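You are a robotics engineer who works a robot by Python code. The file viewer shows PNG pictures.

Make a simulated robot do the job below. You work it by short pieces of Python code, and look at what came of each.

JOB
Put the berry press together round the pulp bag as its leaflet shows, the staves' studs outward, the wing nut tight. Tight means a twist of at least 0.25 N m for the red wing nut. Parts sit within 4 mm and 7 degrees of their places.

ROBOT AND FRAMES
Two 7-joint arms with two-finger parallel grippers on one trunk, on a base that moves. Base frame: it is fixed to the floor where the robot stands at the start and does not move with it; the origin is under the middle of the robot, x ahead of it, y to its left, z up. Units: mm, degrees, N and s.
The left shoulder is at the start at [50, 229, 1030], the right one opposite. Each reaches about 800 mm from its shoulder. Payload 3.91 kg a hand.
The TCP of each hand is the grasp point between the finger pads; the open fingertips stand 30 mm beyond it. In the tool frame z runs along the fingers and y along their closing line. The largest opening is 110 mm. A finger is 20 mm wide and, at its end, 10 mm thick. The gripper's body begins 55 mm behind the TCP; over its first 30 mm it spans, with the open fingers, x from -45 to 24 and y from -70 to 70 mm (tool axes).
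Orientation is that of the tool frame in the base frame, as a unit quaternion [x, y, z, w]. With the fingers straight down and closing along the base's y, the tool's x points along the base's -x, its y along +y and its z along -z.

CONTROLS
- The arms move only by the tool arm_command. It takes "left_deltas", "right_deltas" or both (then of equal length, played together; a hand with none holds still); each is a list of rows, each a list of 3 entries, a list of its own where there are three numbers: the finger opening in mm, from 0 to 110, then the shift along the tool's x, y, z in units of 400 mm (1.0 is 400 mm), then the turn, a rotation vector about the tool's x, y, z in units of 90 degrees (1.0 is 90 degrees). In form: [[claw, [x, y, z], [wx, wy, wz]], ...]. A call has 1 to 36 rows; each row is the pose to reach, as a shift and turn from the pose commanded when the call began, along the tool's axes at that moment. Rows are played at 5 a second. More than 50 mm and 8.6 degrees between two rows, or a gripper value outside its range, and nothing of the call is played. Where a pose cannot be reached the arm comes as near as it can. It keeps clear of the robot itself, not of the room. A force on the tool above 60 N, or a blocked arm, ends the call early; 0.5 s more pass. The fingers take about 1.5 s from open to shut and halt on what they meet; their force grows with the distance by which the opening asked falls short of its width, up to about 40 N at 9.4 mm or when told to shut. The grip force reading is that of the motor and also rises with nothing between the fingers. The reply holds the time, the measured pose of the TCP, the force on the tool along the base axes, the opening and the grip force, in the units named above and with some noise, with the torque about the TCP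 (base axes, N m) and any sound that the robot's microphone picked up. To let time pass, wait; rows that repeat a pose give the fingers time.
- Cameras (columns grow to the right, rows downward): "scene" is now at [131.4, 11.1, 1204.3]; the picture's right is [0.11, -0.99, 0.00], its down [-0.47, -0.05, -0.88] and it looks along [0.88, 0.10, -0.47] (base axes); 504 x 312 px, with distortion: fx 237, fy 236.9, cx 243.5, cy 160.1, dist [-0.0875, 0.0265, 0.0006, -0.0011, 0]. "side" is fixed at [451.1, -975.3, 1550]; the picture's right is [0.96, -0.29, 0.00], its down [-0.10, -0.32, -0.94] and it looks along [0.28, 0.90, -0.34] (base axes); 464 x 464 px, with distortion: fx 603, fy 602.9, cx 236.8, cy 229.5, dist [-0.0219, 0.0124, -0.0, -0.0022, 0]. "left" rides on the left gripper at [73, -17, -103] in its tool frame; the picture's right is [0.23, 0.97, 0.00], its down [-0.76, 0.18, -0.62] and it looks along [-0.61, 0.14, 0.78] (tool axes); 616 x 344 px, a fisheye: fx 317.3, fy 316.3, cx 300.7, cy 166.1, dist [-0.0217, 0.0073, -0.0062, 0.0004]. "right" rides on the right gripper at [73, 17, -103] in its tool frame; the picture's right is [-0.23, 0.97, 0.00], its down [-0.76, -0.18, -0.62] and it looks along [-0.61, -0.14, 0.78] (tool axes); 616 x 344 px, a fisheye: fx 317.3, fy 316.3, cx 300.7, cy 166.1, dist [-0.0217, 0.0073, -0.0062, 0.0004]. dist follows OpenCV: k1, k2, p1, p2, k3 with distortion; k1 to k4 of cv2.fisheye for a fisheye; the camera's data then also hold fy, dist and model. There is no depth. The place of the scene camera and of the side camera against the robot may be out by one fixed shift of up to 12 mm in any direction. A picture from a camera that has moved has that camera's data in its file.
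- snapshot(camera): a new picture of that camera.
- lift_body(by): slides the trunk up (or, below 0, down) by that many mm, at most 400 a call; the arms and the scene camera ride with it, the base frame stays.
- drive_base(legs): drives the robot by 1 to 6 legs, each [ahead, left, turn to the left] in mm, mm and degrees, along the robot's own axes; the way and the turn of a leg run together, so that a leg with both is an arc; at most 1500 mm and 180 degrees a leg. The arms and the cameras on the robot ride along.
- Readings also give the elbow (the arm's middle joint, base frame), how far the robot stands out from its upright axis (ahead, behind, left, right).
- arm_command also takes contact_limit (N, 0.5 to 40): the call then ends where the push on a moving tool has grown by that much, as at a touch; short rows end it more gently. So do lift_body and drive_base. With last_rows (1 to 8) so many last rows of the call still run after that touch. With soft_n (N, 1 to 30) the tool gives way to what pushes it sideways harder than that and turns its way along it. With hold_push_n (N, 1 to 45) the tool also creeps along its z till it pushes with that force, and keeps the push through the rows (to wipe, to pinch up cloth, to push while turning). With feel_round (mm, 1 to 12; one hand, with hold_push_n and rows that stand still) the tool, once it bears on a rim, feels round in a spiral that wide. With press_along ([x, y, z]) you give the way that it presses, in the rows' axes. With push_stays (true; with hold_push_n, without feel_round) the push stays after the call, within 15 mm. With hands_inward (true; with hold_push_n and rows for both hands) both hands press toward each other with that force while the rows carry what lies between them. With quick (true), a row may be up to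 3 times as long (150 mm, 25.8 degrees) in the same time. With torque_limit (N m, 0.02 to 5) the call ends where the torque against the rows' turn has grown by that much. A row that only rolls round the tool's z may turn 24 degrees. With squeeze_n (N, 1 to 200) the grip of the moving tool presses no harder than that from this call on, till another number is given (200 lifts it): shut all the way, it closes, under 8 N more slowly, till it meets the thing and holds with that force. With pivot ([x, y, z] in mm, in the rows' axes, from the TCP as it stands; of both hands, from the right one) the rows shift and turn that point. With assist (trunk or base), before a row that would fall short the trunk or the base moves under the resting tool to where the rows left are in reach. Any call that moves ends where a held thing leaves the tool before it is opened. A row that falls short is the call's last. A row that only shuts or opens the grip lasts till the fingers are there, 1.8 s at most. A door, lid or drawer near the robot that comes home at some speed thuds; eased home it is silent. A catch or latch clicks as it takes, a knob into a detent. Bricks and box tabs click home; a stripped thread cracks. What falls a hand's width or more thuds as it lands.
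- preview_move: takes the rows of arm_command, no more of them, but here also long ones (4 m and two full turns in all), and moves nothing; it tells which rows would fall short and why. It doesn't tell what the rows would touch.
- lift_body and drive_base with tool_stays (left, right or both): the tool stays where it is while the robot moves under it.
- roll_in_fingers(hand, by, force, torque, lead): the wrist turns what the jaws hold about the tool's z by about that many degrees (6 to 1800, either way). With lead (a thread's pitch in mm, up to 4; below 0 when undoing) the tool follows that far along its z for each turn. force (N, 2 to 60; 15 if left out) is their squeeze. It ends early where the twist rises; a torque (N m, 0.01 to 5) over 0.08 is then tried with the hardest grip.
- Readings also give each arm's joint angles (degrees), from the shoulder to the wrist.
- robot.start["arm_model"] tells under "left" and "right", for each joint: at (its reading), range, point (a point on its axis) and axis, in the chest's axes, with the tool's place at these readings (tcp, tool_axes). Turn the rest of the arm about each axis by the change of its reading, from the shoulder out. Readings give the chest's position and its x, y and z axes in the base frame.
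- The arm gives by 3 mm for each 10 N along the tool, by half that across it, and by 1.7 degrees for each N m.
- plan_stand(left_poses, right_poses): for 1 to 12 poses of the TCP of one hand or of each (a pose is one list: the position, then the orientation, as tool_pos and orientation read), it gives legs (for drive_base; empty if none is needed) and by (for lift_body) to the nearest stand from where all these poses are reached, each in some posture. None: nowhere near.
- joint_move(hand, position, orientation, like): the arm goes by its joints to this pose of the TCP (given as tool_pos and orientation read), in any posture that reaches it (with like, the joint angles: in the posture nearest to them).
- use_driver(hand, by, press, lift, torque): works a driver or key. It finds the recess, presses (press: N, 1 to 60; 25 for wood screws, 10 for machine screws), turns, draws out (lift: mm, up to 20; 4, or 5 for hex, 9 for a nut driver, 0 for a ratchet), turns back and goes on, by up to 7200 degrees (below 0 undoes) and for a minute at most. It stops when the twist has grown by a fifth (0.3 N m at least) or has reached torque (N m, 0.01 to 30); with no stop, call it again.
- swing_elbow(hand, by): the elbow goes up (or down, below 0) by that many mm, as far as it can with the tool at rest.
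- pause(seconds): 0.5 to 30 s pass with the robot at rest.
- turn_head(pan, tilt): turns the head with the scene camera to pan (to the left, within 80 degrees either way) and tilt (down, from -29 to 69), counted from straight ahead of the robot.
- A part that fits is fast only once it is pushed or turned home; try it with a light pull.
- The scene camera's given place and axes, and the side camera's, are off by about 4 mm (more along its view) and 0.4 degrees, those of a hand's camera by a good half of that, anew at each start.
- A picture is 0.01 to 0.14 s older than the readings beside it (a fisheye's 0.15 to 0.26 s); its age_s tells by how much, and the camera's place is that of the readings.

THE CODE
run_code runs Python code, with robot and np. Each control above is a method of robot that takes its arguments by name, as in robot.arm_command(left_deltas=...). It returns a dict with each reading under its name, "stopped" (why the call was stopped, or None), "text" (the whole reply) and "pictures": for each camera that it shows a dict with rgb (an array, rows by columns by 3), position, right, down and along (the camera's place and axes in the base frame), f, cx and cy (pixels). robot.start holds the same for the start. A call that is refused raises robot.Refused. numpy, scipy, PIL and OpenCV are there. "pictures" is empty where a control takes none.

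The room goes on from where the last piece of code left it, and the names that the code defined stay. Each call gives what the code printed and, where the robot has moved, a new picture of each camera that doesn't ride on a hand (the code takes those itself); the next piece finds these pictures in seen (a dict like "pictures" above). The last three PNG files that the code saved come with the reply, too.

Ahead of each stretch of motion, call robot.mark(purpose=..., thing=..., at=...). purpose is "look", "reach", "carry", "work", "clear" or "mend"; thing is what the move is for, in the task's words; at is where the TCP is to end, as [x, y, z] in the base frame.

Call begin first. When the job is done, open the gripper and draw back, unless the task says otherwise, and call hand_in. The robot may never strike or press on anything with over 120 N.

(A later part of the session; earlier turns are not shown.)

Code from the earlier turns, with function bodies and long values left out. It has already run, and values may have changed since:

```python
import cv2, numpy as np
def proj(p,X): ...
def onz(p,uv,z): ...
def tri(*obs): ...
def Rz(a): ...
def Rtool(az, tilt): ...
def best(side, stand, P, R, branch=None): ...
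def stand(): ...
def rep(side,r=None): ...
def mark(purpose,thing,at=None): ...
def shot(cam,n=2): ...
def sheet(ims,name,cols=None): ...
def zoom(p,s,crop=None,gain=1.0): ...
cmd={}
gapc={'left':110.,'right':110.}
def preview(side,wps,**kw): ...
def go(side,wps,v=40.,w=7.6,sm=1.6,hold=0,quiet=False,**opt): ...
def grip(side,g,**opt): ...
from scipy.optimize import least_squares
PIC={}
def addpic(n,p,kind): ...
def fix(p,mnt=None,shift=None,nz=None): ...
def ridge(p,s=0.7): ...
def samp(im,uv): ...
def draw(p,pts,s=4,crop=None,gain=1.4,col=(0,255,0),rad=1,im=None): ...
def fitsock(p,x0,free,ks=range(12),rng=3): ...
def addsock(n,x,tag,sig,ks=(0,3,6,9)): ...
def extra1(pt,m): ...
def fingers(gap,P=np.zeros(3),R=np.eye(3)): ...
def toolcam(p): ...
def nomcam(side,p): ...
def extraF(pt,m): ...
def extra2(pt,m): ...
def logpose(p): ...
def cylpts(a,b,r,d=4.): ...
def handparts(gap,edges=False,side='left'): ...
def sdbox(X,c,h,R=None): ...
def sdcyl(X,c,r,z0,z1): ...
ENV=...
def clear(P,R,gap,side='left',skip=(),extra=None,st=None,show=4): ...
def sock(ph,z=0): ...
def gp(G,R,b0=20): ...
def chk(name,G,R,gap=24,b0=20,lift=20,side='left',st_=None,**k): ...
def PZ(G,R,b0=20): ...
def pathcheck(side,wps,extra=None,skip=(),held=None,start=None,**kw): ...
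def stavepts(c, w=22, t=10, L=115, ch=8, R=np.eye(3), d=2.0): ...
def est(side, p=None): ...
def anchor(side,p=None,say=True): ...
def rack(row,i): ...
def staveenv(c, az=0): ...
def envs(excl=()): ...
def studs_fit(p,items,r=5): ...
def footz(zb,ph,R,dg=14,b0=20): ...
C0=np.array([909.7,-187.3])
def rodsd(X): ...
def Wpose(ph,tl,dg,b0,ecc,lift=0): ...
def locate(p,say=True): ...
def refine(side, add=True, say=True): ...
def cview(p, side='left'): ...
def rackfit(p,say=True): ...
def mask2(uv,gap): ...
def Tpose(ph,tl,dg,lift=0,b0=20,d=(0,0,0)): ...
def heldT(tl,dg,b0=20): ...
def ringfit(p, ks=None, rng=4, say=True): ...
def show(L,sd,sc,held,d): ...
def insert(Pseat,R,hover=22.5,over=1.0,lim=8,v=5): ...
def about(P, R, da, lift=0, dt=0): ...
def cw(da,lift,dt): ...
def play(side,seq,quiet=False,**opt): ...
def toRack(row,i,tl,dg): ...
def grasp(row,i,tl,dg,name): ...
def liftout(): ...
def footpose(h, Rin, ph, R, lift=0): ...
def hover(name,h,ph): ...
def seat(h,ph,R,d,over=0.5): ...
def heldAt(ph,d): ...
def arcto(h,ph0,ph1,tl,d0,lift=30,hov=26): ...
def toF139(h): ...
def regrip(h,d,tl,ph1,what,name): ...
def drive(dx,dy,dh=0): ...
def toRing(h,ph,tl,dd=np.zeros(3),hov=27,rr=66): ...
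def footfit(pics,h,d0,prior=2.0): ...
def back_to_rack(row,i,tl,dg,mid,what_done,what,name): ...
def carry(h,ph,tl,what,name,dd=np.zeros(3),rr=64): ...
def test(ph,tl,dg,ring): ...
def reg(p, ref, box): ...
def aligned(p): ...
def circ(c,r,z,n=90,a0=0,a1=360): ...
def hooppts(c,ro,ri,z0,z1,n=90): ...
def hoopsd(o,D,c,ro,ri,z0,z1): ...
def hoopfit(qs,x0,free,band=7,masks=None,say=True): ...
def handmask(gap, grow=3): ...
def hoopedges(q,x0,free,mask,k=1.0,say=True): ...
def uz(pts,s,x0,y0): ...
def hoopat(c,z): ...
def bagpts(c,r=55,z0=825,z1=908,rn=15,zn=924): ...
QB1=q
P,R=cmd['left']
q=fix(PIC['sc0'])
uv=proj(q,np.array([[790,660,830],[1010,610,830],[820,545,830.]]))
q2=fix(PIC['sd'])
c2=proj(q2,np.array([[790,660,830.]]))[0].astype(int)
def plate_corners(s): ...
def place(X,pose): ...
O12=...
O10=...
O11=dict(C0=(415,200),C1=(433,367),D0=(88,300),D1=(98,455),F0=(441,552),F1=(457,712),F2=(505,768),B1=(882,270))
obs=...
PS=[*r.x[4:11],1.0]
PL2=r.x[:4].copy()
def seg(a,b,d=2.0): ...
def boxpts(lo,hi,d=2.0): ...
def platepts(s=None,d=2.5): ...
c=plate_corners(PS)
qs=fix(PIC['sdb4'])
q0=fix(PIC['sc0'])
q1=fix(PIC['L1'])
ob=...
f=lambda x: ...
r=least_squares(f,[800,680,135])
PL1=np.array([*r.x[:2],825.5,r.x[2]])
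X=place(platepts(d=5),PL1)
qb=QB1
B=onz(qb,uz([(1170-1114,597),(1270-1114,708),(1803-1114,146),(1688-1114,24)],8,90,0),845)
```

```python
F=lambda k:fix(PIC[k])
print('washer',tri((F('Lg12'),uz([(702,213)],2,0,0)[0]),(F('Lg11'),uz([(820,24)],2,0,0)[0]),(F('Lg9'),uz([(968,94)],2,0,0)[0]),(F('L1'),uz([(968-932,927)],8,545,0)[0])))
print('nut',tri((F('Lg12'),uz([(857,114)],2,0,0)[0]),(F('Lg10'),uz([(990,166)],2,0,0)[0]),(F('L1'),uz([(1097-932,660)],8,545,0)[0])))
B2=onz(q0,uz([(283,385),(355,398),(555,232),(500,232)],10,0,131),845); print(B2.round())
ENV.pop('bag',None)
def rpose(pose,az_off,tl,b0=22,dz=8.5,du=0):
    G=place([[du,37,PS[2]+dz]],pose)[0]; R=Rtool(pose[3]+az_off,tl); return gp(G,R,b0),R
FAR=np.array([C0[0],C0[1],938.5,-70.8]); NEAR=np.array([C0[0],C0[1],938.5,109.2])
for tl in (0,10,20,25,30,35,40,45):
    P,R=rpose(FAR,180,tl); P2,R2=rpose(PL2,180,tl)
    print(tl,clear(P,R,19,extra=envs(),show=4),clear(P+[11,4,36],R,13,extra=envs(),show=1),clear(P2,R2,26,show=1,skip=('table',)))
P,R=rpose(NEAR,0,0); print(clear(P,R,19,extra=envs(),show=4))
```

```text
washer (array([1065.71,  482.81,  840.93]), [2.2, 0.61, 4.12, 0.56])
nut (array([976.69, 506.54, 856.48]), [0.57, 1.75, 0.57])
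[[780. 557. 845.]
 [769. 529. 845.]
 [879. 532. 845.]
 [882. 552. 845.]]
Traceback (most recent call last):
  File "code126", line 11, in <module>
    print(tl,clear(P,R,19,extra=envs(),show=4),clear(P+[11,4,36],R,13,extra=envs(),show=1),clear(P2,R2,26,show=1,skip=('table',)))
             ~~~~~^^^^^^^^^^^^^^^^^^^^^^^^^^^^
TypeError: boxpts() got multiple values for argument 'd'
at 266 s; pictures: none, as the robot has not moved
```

```python
import glob,re
for fn in sorted(glob.glob('*.py')):
    s=open(fn).read()
    for m in re.finditer(r'^def (boxpts|seg|circ|place|handpts|clear|F|cylpts)\(',s,re.M):
        e=re.search(r'\n(?=\S)',s[m.start()+4:]); print('#',fn); print(s[m.start():m.start()+4+e.start()] if e else s[m.start():])
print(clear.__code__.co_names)
```

```text
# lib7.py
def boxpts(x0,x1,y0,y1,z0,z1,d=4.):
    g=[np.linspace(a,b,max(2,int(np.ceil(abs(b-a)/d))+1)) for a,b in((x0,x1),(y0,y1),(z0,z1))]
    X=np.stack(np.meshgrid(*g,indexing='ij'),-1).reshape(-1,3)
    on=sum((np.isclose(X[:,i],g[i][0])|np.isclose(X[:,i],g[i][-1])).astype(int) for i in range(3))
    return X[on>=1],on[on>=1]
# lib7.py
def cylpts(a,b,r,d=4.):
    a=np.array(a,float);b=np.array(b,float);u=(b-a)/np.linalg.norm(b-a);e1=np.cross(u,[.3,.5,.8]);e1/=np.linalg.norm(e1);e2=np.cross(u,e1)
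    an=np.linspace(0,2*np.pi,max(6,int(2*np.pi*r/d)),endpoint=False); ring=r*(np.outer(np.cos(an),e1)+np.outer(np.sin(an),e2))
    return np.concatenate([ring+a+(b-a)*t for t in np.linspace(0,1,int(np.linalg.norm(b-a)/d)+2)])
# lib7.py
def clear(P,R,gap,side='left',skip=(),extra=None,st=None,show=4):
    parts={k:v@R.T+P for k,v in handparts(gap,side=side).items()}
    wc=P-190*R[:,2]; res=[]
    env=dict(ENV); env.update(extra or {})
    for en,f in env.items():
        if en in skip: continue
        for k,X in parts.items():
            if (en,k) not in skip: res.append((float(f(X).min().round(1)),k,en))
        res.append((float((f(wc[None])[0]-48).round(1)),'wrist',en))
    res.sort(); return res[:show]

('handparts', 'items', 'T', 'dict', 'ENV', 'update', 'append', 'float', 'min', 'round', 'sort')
at 266 s; pictures: none, as the robot has not moved
```

```python
edgebox=boxpts
s=open('lib7.py').read(); m=re.search(r'^def boxpts\(',s,re.M); e=re.search(r'\n(?=\S)',s[m.start()+4:]); exec(s[m.start():m.start()+4+e.start()])
m=re.search(r'^def handparts\(',s,re.M); e=re.search(r'\n(?=\S)',s[m.start()+4:]); print(s[m.start():m.start()+4+e.start()])
def platepts(s=None,d=2.5):
    Ro,Rn,t,v0,v1,l,hr,g=s or PS; c=plate_corners(s or PS); out=[]
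    for z in (0,t):
        for r_ in (Ro,Rn):
            a=np.degrees(np.arcsin(g/r_)); out.append(circ((0,0),r_,z,int(np.pi*r_/d),a,180-a))
    for a,b in (('A0','A1'),('B0','B1'),('C0','C1'),('D0','D1'),('A0','B0'),('A1','B1'),('C0','D0'),('C1','D1')): out.append(seg(c[a],c[b],d))
    out.append(edgebox((-l,v0,t),(l,v1,t+hr),d)); return np.concatenate(out)
for tl in (0,10,20,25,30,35,40,45):
    P,R=rpose(FAR,180,tl); P2,R2=rpose(PL2,180,tl)
    print(tl,clear(P,R,19,extra=envs(),show=4),clear(P+[11,4,36],R,13,extra=envs(),show=1),clear(P2,R2,26,show=1,skip=('table',)))
P,R=rpose(NEAR,0,0); print(clear(P,R,19,extra=envs(),show=4))
```

```text
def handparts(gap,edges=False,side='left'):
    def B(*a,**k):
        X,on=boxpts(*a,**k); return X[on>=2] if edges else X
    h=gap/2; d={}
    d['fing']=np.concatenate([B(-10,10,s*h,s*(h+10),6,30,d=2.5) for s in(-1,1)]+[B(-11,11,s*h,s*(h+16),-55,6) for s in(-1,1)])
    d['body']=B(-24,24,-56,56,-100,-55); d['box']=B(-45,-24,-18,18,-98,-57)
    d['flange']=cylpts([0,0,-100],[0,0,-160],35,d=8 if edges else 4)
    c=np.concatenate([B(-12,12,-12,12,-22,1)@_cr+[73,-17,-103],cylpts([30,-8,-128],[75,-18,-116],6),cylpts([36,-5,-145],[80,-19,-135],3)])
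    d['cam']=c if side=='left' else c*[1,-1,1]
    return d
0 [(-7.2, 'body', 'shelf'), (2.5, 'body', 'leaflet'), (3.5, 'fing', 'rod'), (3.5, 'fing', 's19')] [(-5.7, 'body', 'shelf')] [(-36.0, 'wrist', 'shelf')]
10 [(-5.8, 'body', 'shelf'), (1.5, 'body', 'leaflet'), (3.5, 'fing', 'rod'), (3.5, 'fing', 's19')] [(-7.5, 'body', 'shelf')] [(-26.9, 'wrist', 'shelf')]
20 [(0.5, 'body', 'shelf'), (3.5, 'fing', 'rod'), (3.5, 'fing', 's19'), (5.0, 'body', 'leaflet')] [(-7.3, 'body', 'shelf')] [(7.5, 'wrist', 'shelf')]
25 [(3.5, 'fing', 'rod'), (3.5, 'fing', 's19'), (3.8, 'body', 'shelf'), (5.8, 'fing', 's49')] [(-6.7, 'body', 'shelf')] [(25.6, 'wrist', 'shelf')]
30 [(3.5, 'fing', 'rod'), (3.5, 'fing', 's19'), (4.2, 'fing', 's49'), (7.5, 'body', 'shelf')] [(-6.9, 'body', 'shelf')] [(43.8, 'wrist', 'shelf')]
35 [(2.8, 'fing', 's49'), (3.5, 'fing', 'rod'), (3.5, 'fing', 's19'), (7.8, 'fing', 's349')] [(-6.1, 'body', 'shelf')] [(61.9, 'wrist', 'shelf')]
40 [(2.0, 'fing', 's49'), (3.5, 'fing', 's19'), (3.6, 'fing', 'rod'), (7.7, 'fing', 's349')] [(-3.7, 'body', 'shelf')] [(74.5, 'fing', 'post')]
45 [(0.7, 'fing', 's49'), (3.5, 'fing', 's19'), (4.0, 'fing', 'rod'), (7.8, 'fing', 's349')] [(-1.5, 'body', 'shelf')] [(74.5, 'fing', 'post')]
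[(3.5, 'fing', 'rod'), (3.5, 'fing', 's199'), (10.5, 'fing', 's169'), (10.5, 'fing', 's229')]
at 266 s; pictures: none, as the robot has not moved
```

```python
def rpose(pose,az_off,tl,du=0,cl=1.8):
    # fingertip's lowest corner cl above the plate's top, pads on the ridge
    a=np.radians(tl); G=place([[du,(PS[3]+PS[4])/2,PS[2]+cl+10*np.sin(a)]],pose)[0]; R=Rtool(pose[3]+az_off,tl); return gp(G,R,30),R
for tl in (30,35,40,45):
  for du in (0,8,14):
    P,R=rpose(FAR,180,tl,du); c=clear(P,R,18,extra=envs(),show=12); g=lambda c,e:[x[0] for x in c if x[2]==e][:1]
    row=[]
    for dz,dy in ((15,0),(15,15),(33,15),(33,30),(33,45)):
        P_,R_=rpose(FAR+[0,0,dz,dy],180,tl,du); row.append(clear(P_,R_,12,show=1,skip=('rod',))[0][0])
    print(tl,du,[(x[0],x[2]) for x in c[:5]],row)
```

```text
30 0 [(4.1, 'rod'), (4.2, 's19'), (4.4, 's49'), (7.8, 'shelf'), (11.2, 'leaflet')] [5.2, 18.7, 18.7, 36.7, 36.7]
30 8 [(3.9, 'rod'), (4.1, 's349'), (4.2, 's19'), (5.2, 'shelf'), (8.9, 'leaflet')] [2.6, 17.3, 14.2, 33.0, 36.7]
30 14 [(0.3, 's349'), (3.3, 'shelf'), (3.9, 'rod'), (4.2, 's19'), (7.3, 'leaflet')] [0.6, 14.1, 10.8, 28.5, 36.7]
35 0 [(3.4, 's49'), (4.2, 's19'), (4.8, 'rod'), (11.6, 'shelf'), (12.4, 's349')] [8.1, 18.7, 22.9, 36.7, 36.7]
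35 8 [(3.9, 'rod'), (4.2, 's19'), (4.6, 's349'), (8.9, 's49'), (9.0, 'shelf')] [5.5, 19.3, 18.4, 36.7, 36.7]
35 14 [(0.5, 's349'), (3.9, 'rod'), (4.2, 's19'), (7.0, 'shelf'), (12.3, 'leaflet')] [3.7, 19.0, 15.0, 34.1, 36.7]
40 0 [(2.7, 's49'), (4.2, 's19'), (5.8, 'rod'), (12.9, 's349'), (14.3, 'hoop')] [11.5, 18.8, 26.9, 36.7, 36.7]
40 8 [(3.9, 'rod'), (4.2, 's19'), (5.1, 's349'), (7.2, 's49'), (13.0, 'shelf')] [9.0, 19.3, 22.4, 36.7, 36.7]
40 14 [(1.0, 's349'), (3.9, 'rod'), (4.2, 's19'), (11.1, 'shelf'), (11.7, 's49')] [7.0, 19.0, 19.0, 36.7, 36.7]
45 0 [(1.9, 's49'), (4.2, 's19'), (7.0, 'rod'), (13.6, 's349'), (13.9, 'hoop')] [15.1, 18.9, 30.8, 36.7, 36.7]
45 8 [(3.9, 'rod'), (4.2, 's19'), (5.5, 's49'), (5.9, 's349'), (15.2, 'hoop')] [12.7, 19.3, 26.3, 36.7, 36.7]
45 14 [(2.0, 's349'), (3.9, 'rod'), (4.0, 's19'), (9.7, 's49'), (14.2, 'hoop')] [10.8, 18.9, 22.9, 36.7, 36.7]
at 266 s; pictures: none, as the robot has not moved
```

```python
WA=np.array([1065.7,483,840]); NU=np.array([976.7,506.5,856.5])
poses={'p1':rpose(PL1,0,0),'p1up':rpose(PL1+[0,0,60,0],0,0),'p2':rpose(PL2,180,40,5),'far':rpose(FAR,180,40,5),'farh':rpose(FAR+[0,0,35,20],180,40,5),'near':rpose(NEAR,0,0),
 'b1':(np.array([714.5,161.7,858]),Rtool(51.7,0)),'b1b':(np.array([714.5,161.7,858]),Rtool(231.7,0)),'b2':(np.array([827,542,858.]),Rtool(180,0)),
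 'wa':(gp(WA-[0,0,8],Rtool(180,35),25),Rtool(180,35)),'nut':(gp(NU-[0,0,10],Rtool(180,18),20),Rtool(180,18)),'top':(np.r_[C0[:2],1045],Rtool(180,0)),'top2':(np.r_[C0[:2],1045],Rtool(270,0)),'top3':(np.r_[C0[:2],1045],Rtool(60,0))}
print(stand()); print(list(poses))
for st in [stand(),(335,0,-30),(335,40,-30),(335,80,-30),(335,20,-40),(335,60,-40),(335,100,-40),(335,120,-50),(310,40,-30),(310,80,-40),(335,0,-20),(335,40,-20),(320,0,-10)]:
    print(np.round(st[:3]),[int(best('left',tuple(st),P,R,branch=-1)[0]) for P,R in poses.values()])
```

```text
(np.float64(334.2682314369408), np.float64(-63.01586666879824), np.float64(-30.0), np.float64(1127.0))
['p1', 'p1up', 'p2', 'far', 'farh', 'near', 'b1', 'b1b', 'b2', 'wa', 'nut', 'top', 'top2', 'top3']
[334. -63. -30.] [-99, -99, -99, 47, 38, 33, 3, 3, 39, 30, 40, 29, 17, 29]
Traceback (most recent call last):
  File "code130", line 7, in <module>
    print(np.round(st[:3]),[int(best('left',tuple(st),P,R,branch=-1)[0]) for P,R in poses.values()])
                                ~~~~^^^^^^^^^^^^^^^^^^^^^^^^^^^^^^^^
IndexError: tuple index out of range
at 266 s; pictures: none, as the robot has not moved
```

```python
print(list(poses))
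for st in [(335,0,-30),(335,40,-30),(335,80,-30),(335,20,-40),(335,60,-40),(335,100,-40),(335,120,-50),(310,40,-30),(310,80,-40),(335,0,-20),(335,40,-20),(320,0,-10),(335,-63,-10),(335,-63,0),(335,-30,-15)]:
    print(st,[int(best('left',(*st,1127),P,R,branch=-1)[0]) for P,R in poses.values()])
```

```text
['p1', 'p1up', 'p2', 'far', 'farh', 'near', 'b1', 'b1b', 'b2', 'wa', 'nut', 'top', 'top2', 'top3']
(335, 0, -30) [36, 35, -99, 54, 45, 33, 1, 1, 41, 53, 49, 28, 19, 28]
(335, 40, -30) [32, 33, 38, 60, 51, 29, 2, 2, 41, 58, 48, 25, 21, 25]
(335, 80, -30) [31, 32, 50, 53, 53, 20, 5, 5, 40, 58, 48, -99, -99, -99]
(335, 20, -40) [32, 32, 20, 46, 38, 32, -3, -3, 45, 47, 41, 28, 13, 28]
(335, 60, -40) [30, 28, 44, 52, 44, 31, -2, -2, 43, 46, 41, 26, 16, 26]
(335, 100, -40) [27, 26, 41, 59, 51, 31, 0, 0, 42, 45, 41, 24, 18, 24]
(335, 120, -50) [26, 25, 46, 51, 44, 30, -5, -5, 45, 39, 42, 25, 13, 25]
(310, 40, -30) [36, 36, 25, 59, 56, 27, 7, 7, 41, 53, 52, 20, 20, 20]
(310, 80, -40) [31, 30, 44, 61, 52, 30, 2, 2, 42, 50, 42, 23, 22, 23]
(335, 0, -20) [44, 40, -99, 51, 52, 22, 8, 8, 47, 46, 55, 16, 16, 16]
(335, 40, -20) [44, 39, 35, 44, 45, -90, 10, 10, 46, 55, 55, -99, -99, -99]
(320, 0, -10) [37, 36, -99, 32, 35, -99, 19, 19, 40, 17, 38, -99, -99, -99]
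(335, -63, -10) [-99, -99, -99, 45, 48, 18, 15, 15, 38, -99, 18, -90, -90, -90]
(335, -63, 0) [-99, -99, -99, 28, 32, -99, 23, 23, 37, -99, -99, -99, -99, -99]
(335, -30, -15) [36, 37, -99, 48, 50, 19, 11, 11, 40, 30, 43, -90, -90, -90]
at 266 s; pictures: none, as the robot has not moved
```

```python
print(list(poses))
for st in [(335,45,-30),(335,60,-33),(320,55,-32)]:
  for cz in (1127,1170,1210,1250):
    print(st,cz,[int(best('left',(*st,cz),P,R,branch=-1)[0]) for P,R in poses.values()])
print(cmd['right'][0])
```

```text
['p1', 'p1up', 'p2', 'far', 'farh', 'near', 'b1', 'b1b', 'b2', 'wa', 'nut', 'top', 'top2', 'top3']
(335, 45, -30) 1127 [32, 33, 41, 60, 52, 29, 3, 3, 41, 58, 48, 24, 22, 24]
(335, 45, -30) 1170 [35, 32, 34, 59, 52, 30, 6, 6, 38, 58, 51, 27, 20, 27]
(335, 45, -30) 1210 [34, 33, 24, 59, 52, 30, 11, 11, 42, 53, 52, 28, 19, 28]
(335, 45, -30) 1250 [31, 37, -99, 58, 54, 29, 16, 16, 43, 45, 58, 29, 19, 29]
(335, 60, -33) 1127 [32, 31, 47, 60, 51, 30, 1, 1, 41, 53, 43, 25, 21, 25]
(335, 60, -33) 1170 [32, 32, 41, 60, 51, 31, 5, 5, 37, 57, 47, 28, 19, 28]
(335, 60, -33) 1210 [31, 31, 33, 61, 52, 32, 9, 9, 39, 57, 50, 30, 18, 30]
(335, 60, -33) 1250 [30, 34, 19, 60, 53, 31, 15, 15, 43, 50, 48, 31, 17, 31]
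(320, 55, -32) 1127 [33, 34, 39, 60, 55, 28, 5, 5, 41, 58, 48, 23, 23, 23]
(320, 55, -32) 1170 [35, 33, 32, 60, 55, 30, 8, 8, 38, 56, 51, 26, 23, 26]
(320, 55, -32) 1210 [32, 33, 20, 59, 55, 30, 12, 12, 42, 50, 52, 28, 22, 28]
(320, 55, -32) 1250 [31, 36, -99, 58, 57, 29, 17, 17, 40, 42, 56, 28, 22, 28]
[ 634.3  -351.68 1191.5 ]
at 266 s; pictures: none, as the robot has not moved
```

```python
ENV['bag']=lambda X:np.maximum(np.hypot(X[:,0]-C0[0],X[:,1]-C0[1])-54,X[:,2]-938.5)
P,R=cmd['left']; Pg,Rg=rpose(PL2,180,40,5); Ph=Pg-85*Rg[:,2]; DY=120
wp=[(P+[0,0,20],R,46,16),(P+[-1,8,44],R,46,25),([900,-100,1025],Rtool(102,5),40),([895,120,1010],Rtool(130,20),30),([915,370,975],Rtool(160,36),28),(Ph-[0,DY,0],Rg,28)]
g0=gapc['left']; gapc['left']=44
seq=pathcheck('left',wp,extra=envs(),w=8.3,skip=('bag',)); pv=preview('left',wp,w=8.3); gapc['left']=g0; print(Ph)
```

```text
22 rows; clear [(11.9, ('body', 'rod'), 0), (14.2, ('fing', 'rod'), 0), (19.6, ('fing', 's139'), 3), (20.1, ('fing', 's199'), 0), (20.1, ('fing', 's79'), 3)] marg 31 41
22 rows: every row is in reach
[946.86 624.85 937.32]
at 266 s; pictures: scene, side
```

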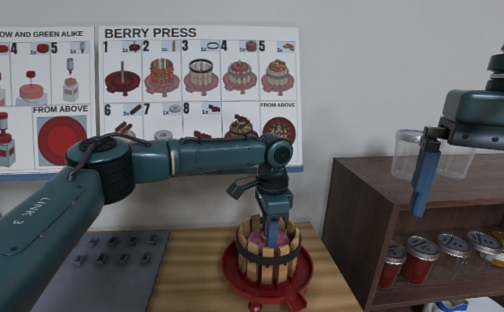

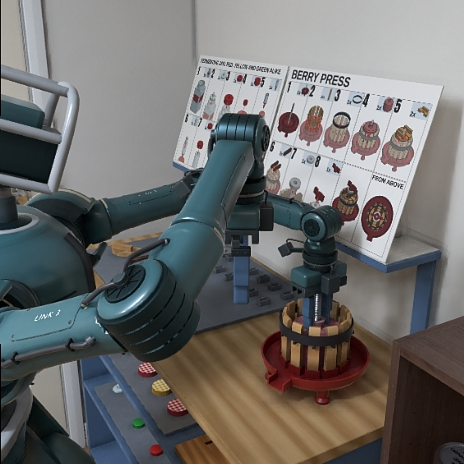

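```python
mark('clear','pulp bag',wp[1][0]); r=grip('left',44,quiet=True)
mark('reach','half plate',Pg)
r=go('left',wp,w=8.3,hold=0); refine('left'); assert not r['stopped']
L=addpic('Lp0',shot('left',4),'left'); QP0=cview(L)
addpic('scb5',shot('scene',4),'scene'); addpic('sdb5',shot('side',4),'side')
r=drive(0,DY,0); rep('left')
L=addpic('Lp1',shot('left',4),'left'); q=cview(L); QP1=q; addpic('scp1',shot('scene',4),'scene'); addpic('sdp1',shot('side',4),'side')
sheet([draw(q,place(platepts(),PL2),2.5,None,1.6)],'a.png'); sheet([zoom(PIC['Lp0'],2.5,None,1.6)],'b.png')
sheet([zoom(PIC['sdb5'],8,(265,275,370,380),1.4),zoom(PIC['scb5'],9,(225,195,315,290),1.5)],'c.png')
```

```text
left t 271.9 P [946.2 505.8 936.3] az,tilt,roll (168.3, 40.1, -0.1) F [-0.1  0.8  0. ] M [ 0.03 -0.02  0.01] gap 28.0 gf 0.0 q [ 121  115 -106   63   96  -62  -37] elb [ 551.  404. 1060.] cz 1124.8 stop None
    ["left joints allow a turn about the tool's z of: [130.0, -210.0]"]
    err [-0.7  1.  -1. ] [-0.1  -0.12 -0.3 ] rows 22
   refine [-0.  0.  0.] [-0. -0.  0.] resid [-0.9  0.3  0.2]
stand [ 331.4   58.6  -30.1 1125.2] None
   refine [-0.6  0.9 -0.1] [-0.16  0.05  0.16] resid [-0.2  0.3 -0. ]
left t 273.3 P [946.5 628.2 936.8] az,tilt,roll (168.7, 40.0, -0.2) F [-1.   1.1  0.1] M [-0.06  0.02 -0.02] gap 28.0 gf 0.1 q [ 121  115 -106   64   96  -62  -37] elb [ 552.  526. 1060.] cz 1125.2 stop None
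at 273 s; pictures: scene, side, a.png, b.png, c.png
```

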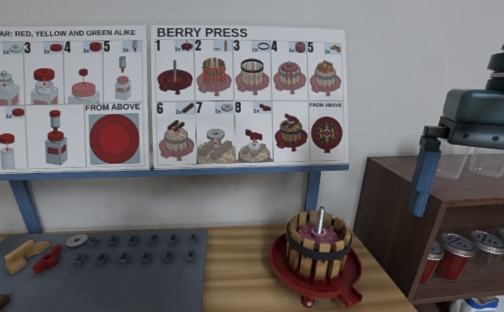

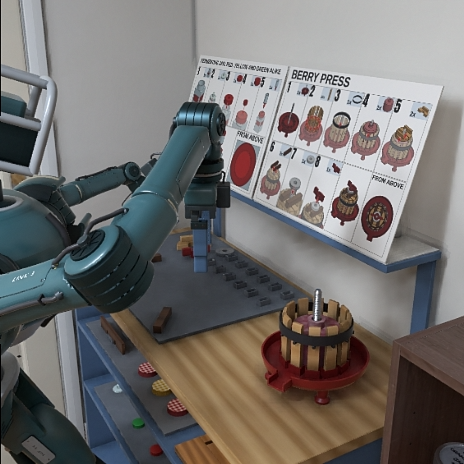

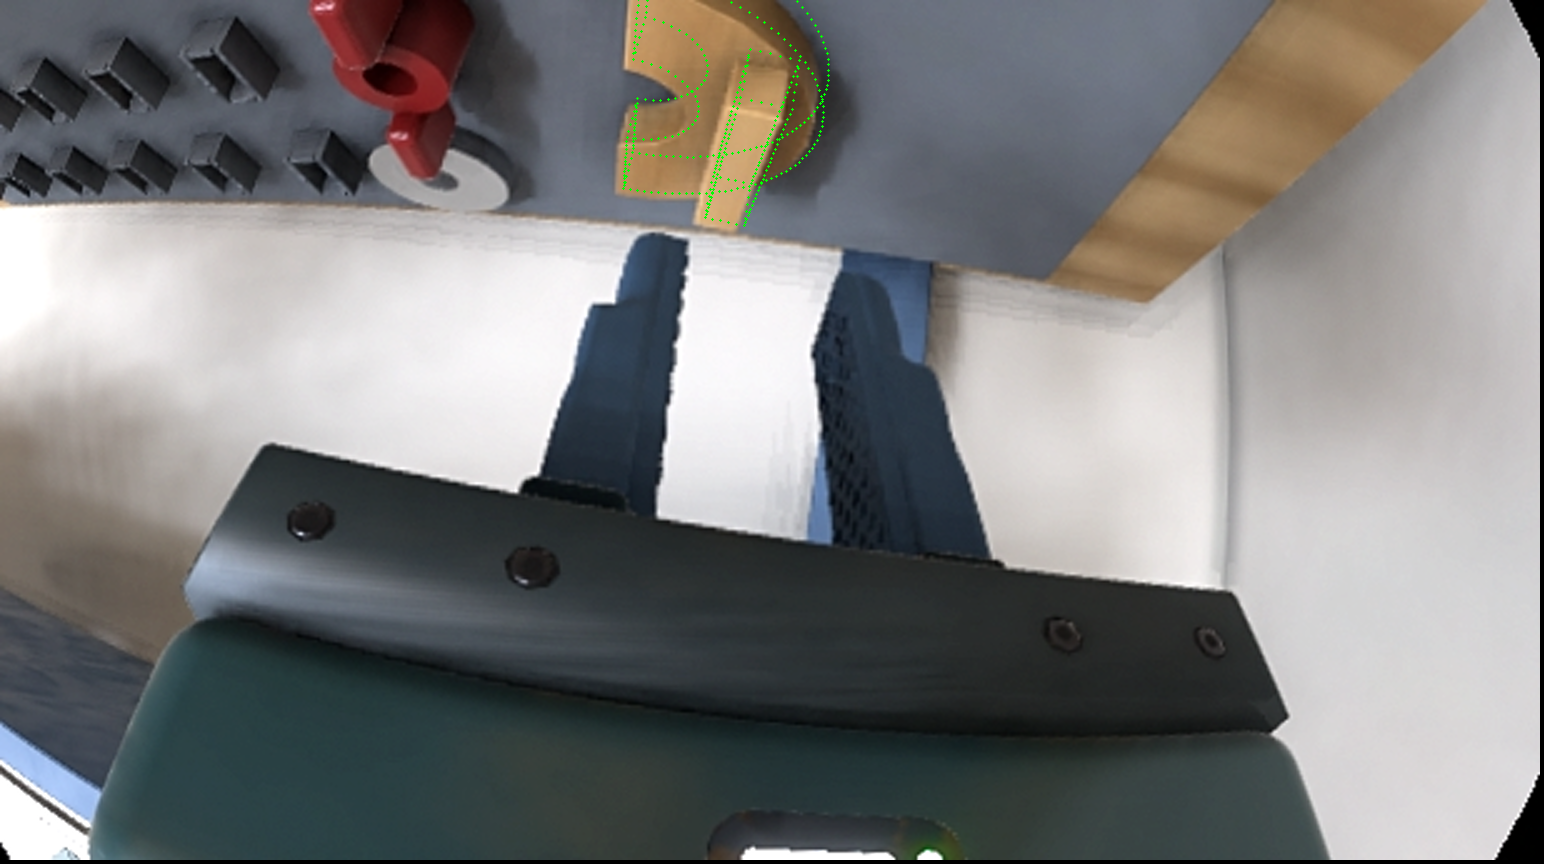

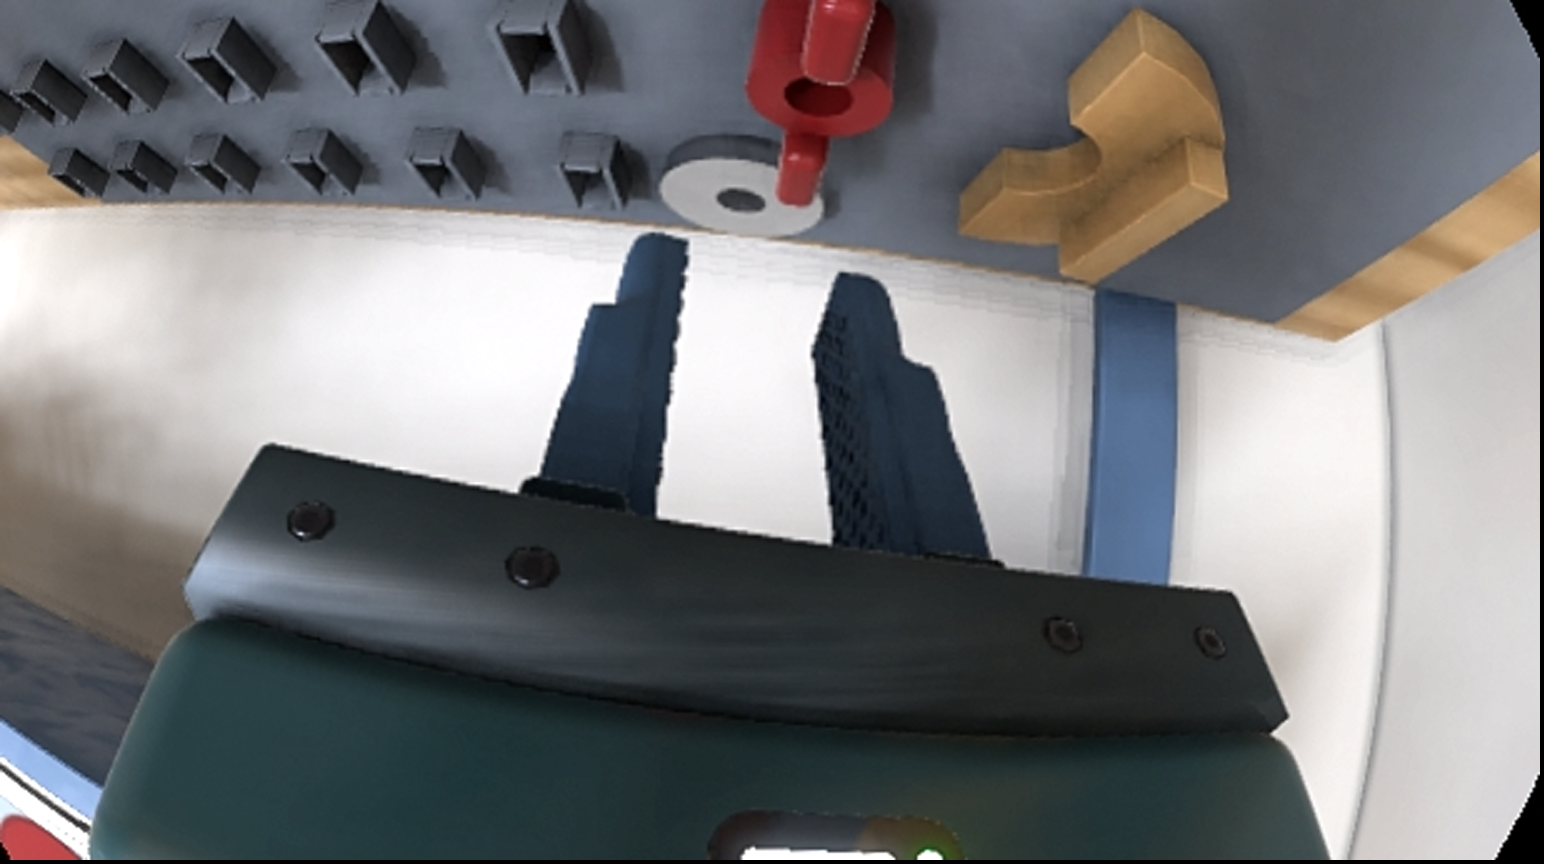

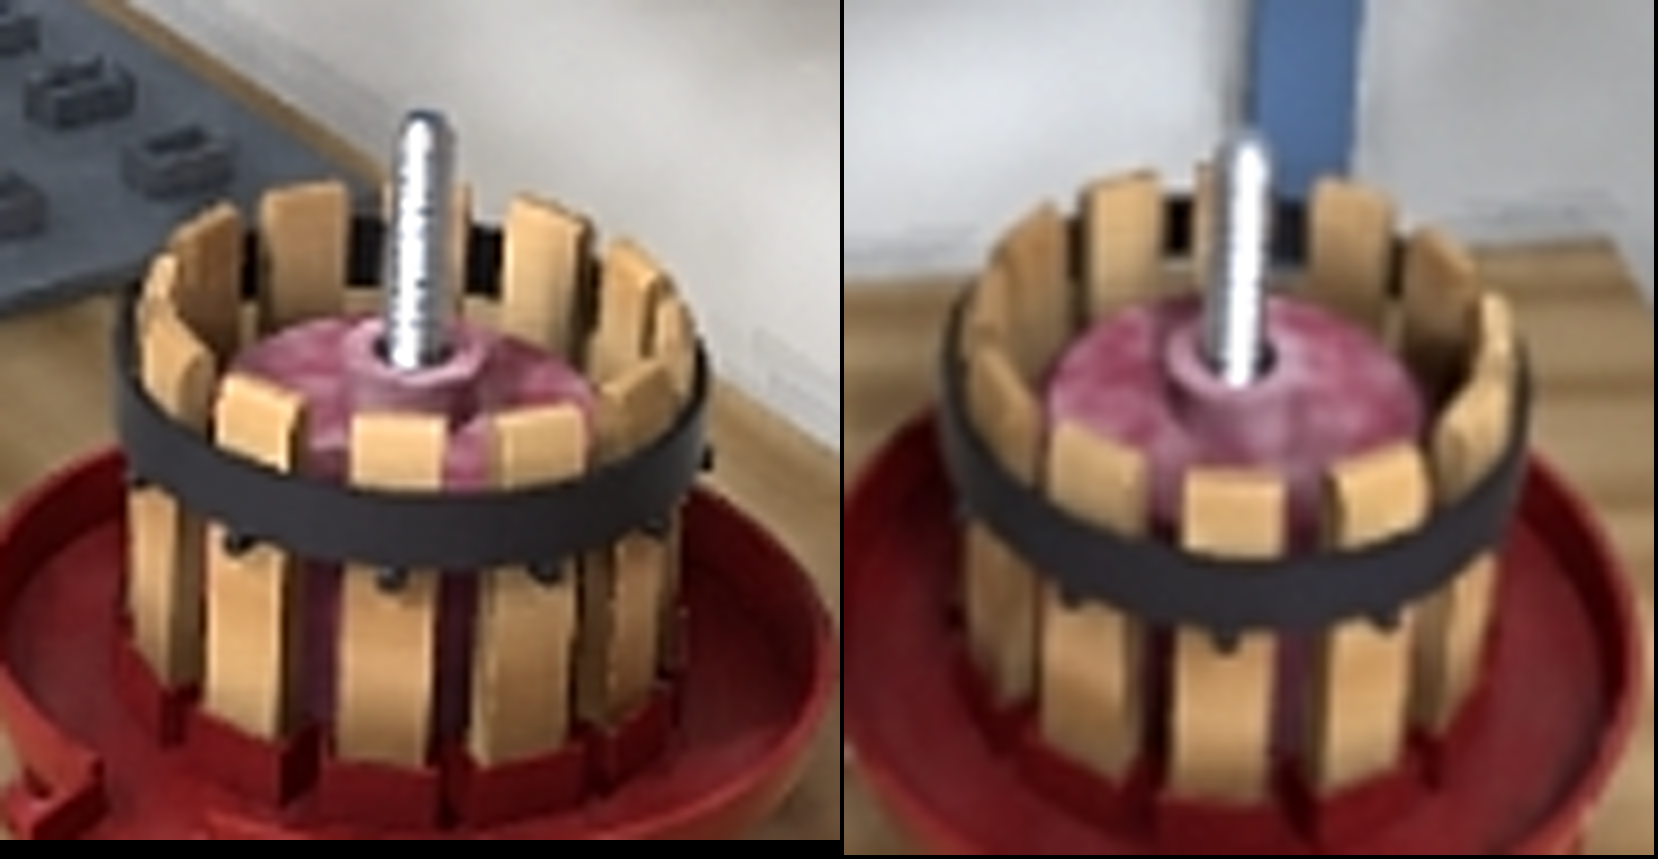

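```python
sheet([zoom(QP1,8,(235,0,340,105),1.5),zoom(QP0,8,(378,0,498,120),1.5)],'a.png')
```

```text
at 273 s; pictures: a.png
```

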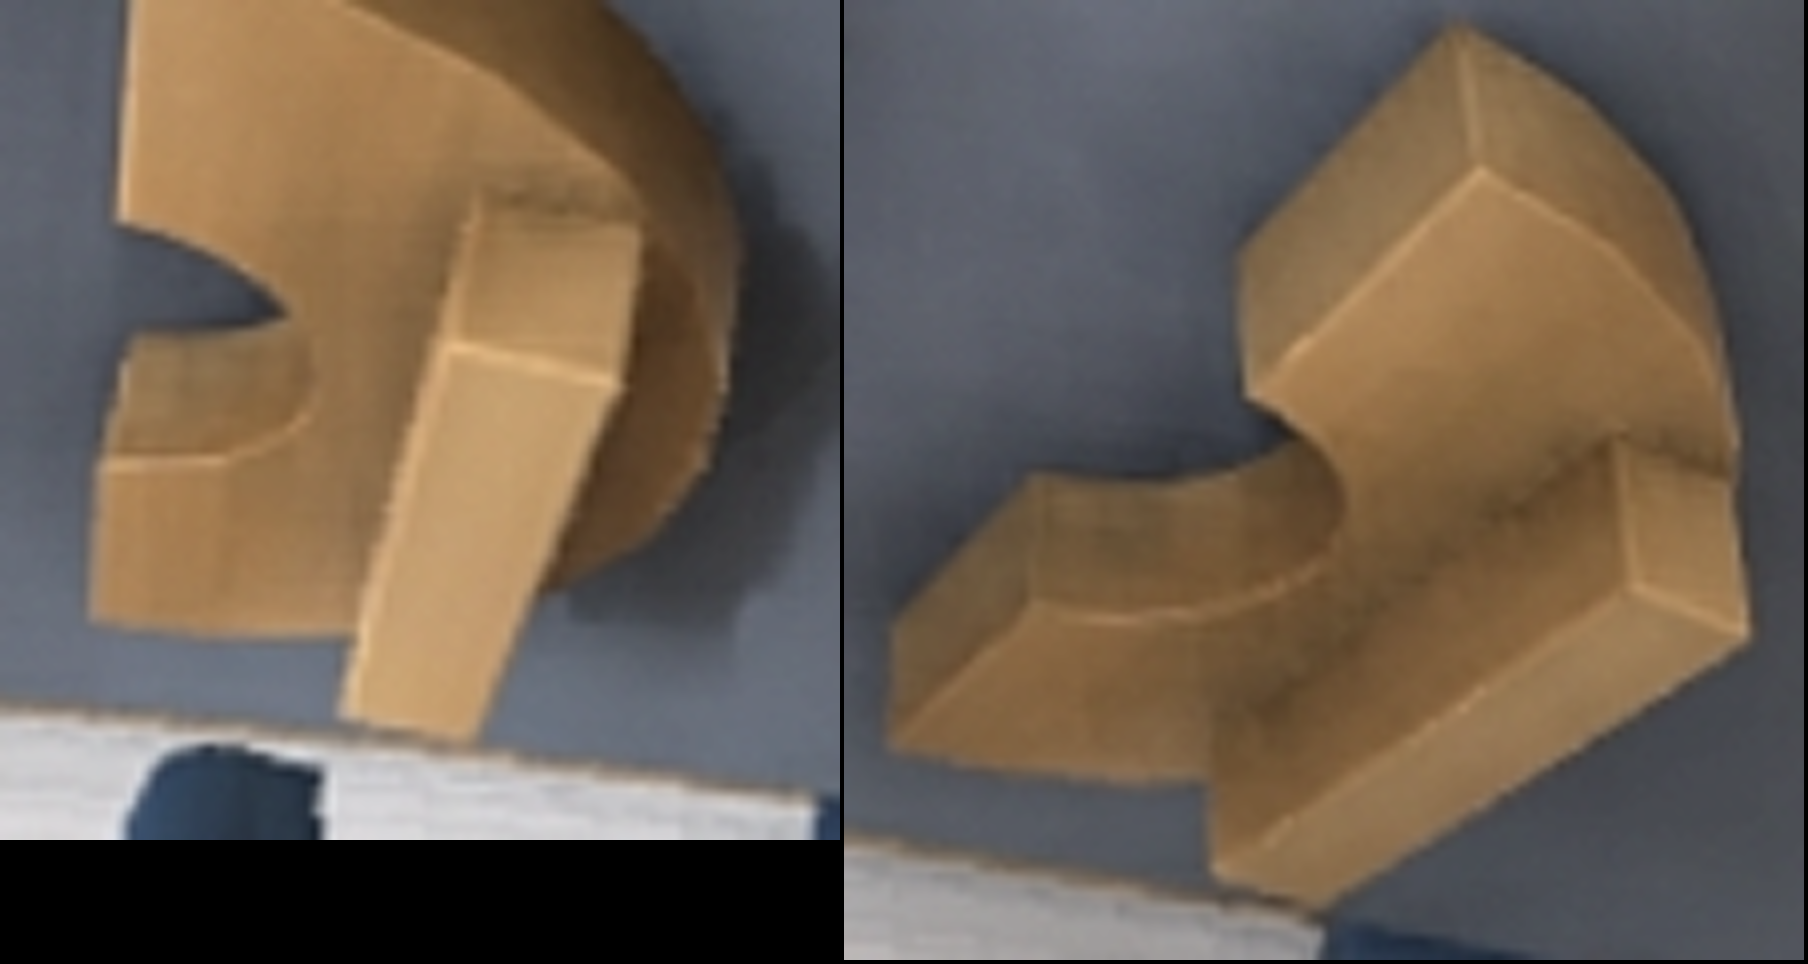

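```python
OP1=dict(B1=(117,222),C0=(130,335),C1=(103,465),D1=(88,622),E0=(474,200),E1=(447,347),E2=(621,385),E3=(642,228),F1=(338,718),F2=(476,742))
OP0=dict(A0=(1461,20),A1=(1481,168),B0=(1240,262),B1=(1246,397),C0=(1032,475),C1=(1037,603),D0=(890,630),D1=(888,748),E0=(1617,443),E1=(1630,585),E2=(1750,635),E3=(1733,487),F1=(1213,873),F2=(1320,912))
obs2=[(QP1,{k:uz([v],8,235,0)[0] for k,v in OP1.items()}),(QP0,{k:uz([(v[0]-844,v[1])],8,378,0)[0] for k,v in OP0.items()})]+obs
def f(x):
    c=plate_corners([*x[4:11],1.0]); res=[]
    for j,(q,o) in enumerate(obs2):
        res.append((proj(q,place([c[k] for k in o],x[:4])+x[11+3*j:14+3*j])-np.array(list(o.values()))).ravel()/0.5)
    return np.concatenate(res+[x[11:]/1.3,[(x[2]-825)/1.0]])
r=least_squares(f,np.r_[PL2,PS[:7],np.zeros(15)],loss='soft_l1'); print(r.x.round(1),np.abs(r.fun).mean())
PS=[*r.x[4:11],1.0]; PL2=r.x[:4].copy(); PL2[:3]+=r.x[11:14]; print(PL2)
```

```text
[1006.1  572.4  828.   -11.5   56.1   20.8   15.3   29.8   43.2   34.7   15.6    1.9    0.4    0.6    0.8   -2.3    0.4   -1.1    0.3   -0.1   -0.5
    1.1   -0.2   -0.5   -0.4    1.7] 0.6357639757977117
[1008.01  572.78  828.57  -11.49]
at 273 s; pictures: none, as the robot has not moved
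```

```python
PL2=np.array([1008.5,572.7,827.3,-11.5]); Pg,Rg=rpose(PL2,180,40,5)
mark('reach','half plate',Pg)
r=go('left',[(Pg-30*Rg[:,2],Rg,26,25),(Pg,Rg,24,10)],hold=1); refine('left')
r=grip('left',0)
L=addpic('Lp2',shot('left',4),'left'); q=cview(L); QP2=q
sheet([draw(q,place(platepts(),PL2),5,(160,0,460,200),1.6)],'a.png')
```

```text
left t 275.0 P [1000.8  610.6  874.5] az,tilt,roll (168.8, 40.1, -0.0) F [-0.6  0.4  2.5] M [ 0.02 -0.05 -0.03] gap 24.3 gf 0.8 q [ 135  104 -138   48  112  -49  -45] elb [ 613.  510. 1071.] cz 1125.1 stop None
    ["left joints allow a turn about the tool's z of: [130.0, -220.0]"]
    err [-1.  -0.7  0.7] [-0.04 -0.13  0.3 ] rows 8
   refine [-0.2 -0.2  0.6] [-0.06 -0.06  0.14] resid [-0.2 -0.6  0.8]
left t 275.6 P [1001.1  610.1  874.6] az,tilt,roll (168.7, 40.1, 0.0) F [ 0.6 -1.2  2.5] M [0.01 0.04 0.01] gap 12.9 gf 40.1 q [ 135  104 -138   48  112  -49  -45] elb [ 613.  510. 1071.] cz 1125.0 stop None
    ["left joints allow a turn about the tool's z of: [130.0, -220.0]"]
at 276 s; pictures: scene, side, a.png
```

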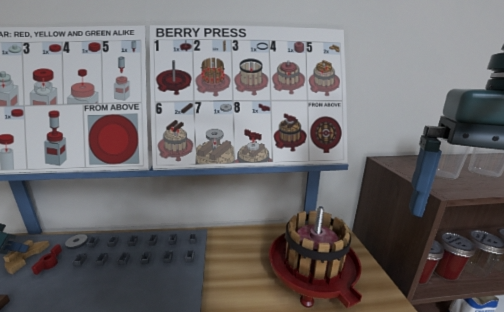

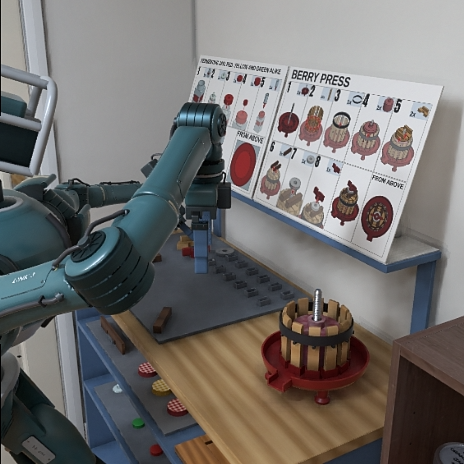

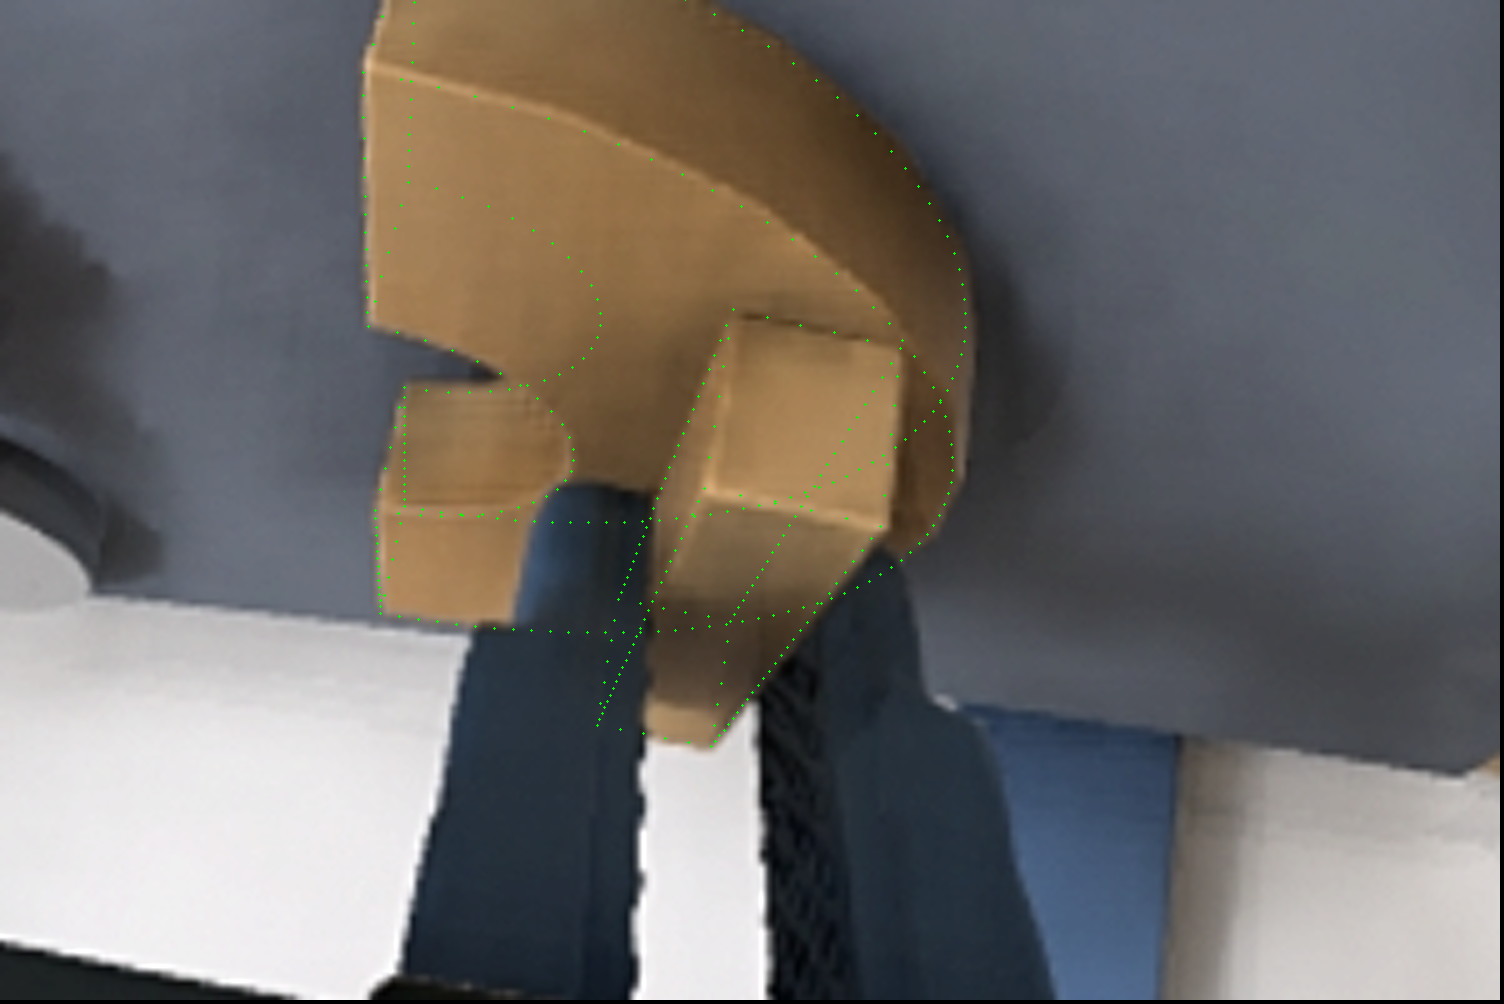

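```python
def platefit(q,O,x0,zs=1.0,say=True):
    c=plate_corners(PS)
    f=lambda x:np.r_[((proj(q,place([c[k] for k in O],x))-np.array(list(O.values())))/0.6).ravel(),(x[2]-x0[2])/zs]
    r=least_squares(f,x0,loss='soft_l1')
    if say: print('plate',r.x.round(1),np.abs(r.fun).mean().round(2))
    return r.x
O={k:uz([v],5,160,0)[0] for k,v in dict(B1=(367,324),A1=(368,62),C0=(403,385),C1=(378,508),D1=(383,613),E0=(736,315),E1=(708,490),E2=(888,527),E3=(903,352),F2=(714,749)).items()}
x=platefit(QP2,O,PL2+[0,0,1.5,0],0.5)
P,R=cmd['left']
class Held:
    # a part's level pose (x,y,z,yaw) tied to the tool
    def __init__(s,pose,pts): P,R=cmd['left']; s.Rp=Rz(pose[3]).T@R; s.Pp=Rz(pose[3]).T@(P-pose[:3]); s.h=(place(pts,pose)-P)@R
    def tcp(s,pose): pose=np.array(pose,float); return Rz(pose[3])@s.Pp+pose[:3],Rz(pose[3])@s.Rp
    def wp(s,pose,v=None): return (*s.tcp(pose),None) if v is None else (*s.tcp(pose),None,v)
H=Held(x,platepts(d=4)); print(H.Pp)
FAR=np.array([C0[0],C0[1],939.5,-70.8])
def off(pose,du=0,dv=0,dz=0,dy=0):
    p=np.array(pose,float); p[3]+=dy; p[:3]+=Rz(p[3])@[du,dv,dz]; return p
wp=[H.wp(x+[0,0,12,0],10),H.wp(x+[-25,-5,70,0],30),H.wp([925,400,960,-20]),H.wp([890,100,985,-35]),H.wp(off(FAR,-105,16,43,22),40),H.wp(off(FAR,-25,15,40,20),25),H.wp(off(FAR,0,3,37,18),12),H.wp(off(FAR,0,0,34,16),8)]
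seq=pathcheck('left',wp,extra=envs(),held=H.h,w=8.3,skip=(('table','held'),)); pv=preview('left',wp,w=8.3)
for P_,R_,g_ in seq[-9:]: print(clear(P_,R_,13,extra=envs(),show=3),ENV['rod'](H.h@R_.T+P_).min().round(1))
```

```text
plate [1007.3  573.1  827.9  -11.6] 0.8
[-13.23  36.03  46.56]
29 rows; clear [(4.5, ('held', 'rod'), 25), (6.7, ('held', 's319'), 28), (6.7, ('held', 's49'), 28), (6.7, ('held', 's79'), 28), (6.8, ('held', 's109'), 28)] marg 18 56
29 rows: every row is in reach
[(57.2, 'fing', 'hoop'), (73.2, 'fing', 's109'), (74.5, 'fing', 'bag')] 74.9
[(47.5, 'fing', 'hoop'), (50.6, 'fing', 's109'), (57.2, 'fing', 's79')] 42.4
[(34.7, 'fing', 's109'), (40.8, 'fing', 's79'), (46.6, 'fing', 'hoop')] 18.8
[(29.8, 'fing', 's109'), (30.0, 'fing', 's79'), (44.1, 'fing', 's49')] 7.8
[(28.8, 'fing', 's79'), (30.2, 'fing', 'rod'), (30.6, 'fing', 's49')] 7.3
[(22.7, 'fing', 'rod'), (27.7, 'fing', 's49'), (30.3, 'fing', 's79')] 4.5
[(17.6, 'fing', 'rod'), (26.4, 'fing', 's49'), (28.6, 'body', 'shelf')] 7.6
[(11.4, 'fing', 'rod'), (25.0, 'fing', 's49'), (26.2, 'body', 'shelf')] 12.1
[(9.1, 'fing', 'rod'), (24.2, 'fing', 's49'), (25.2, 'fing', 's19')] 12.8
at 276 s; pictures: scene, side
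```

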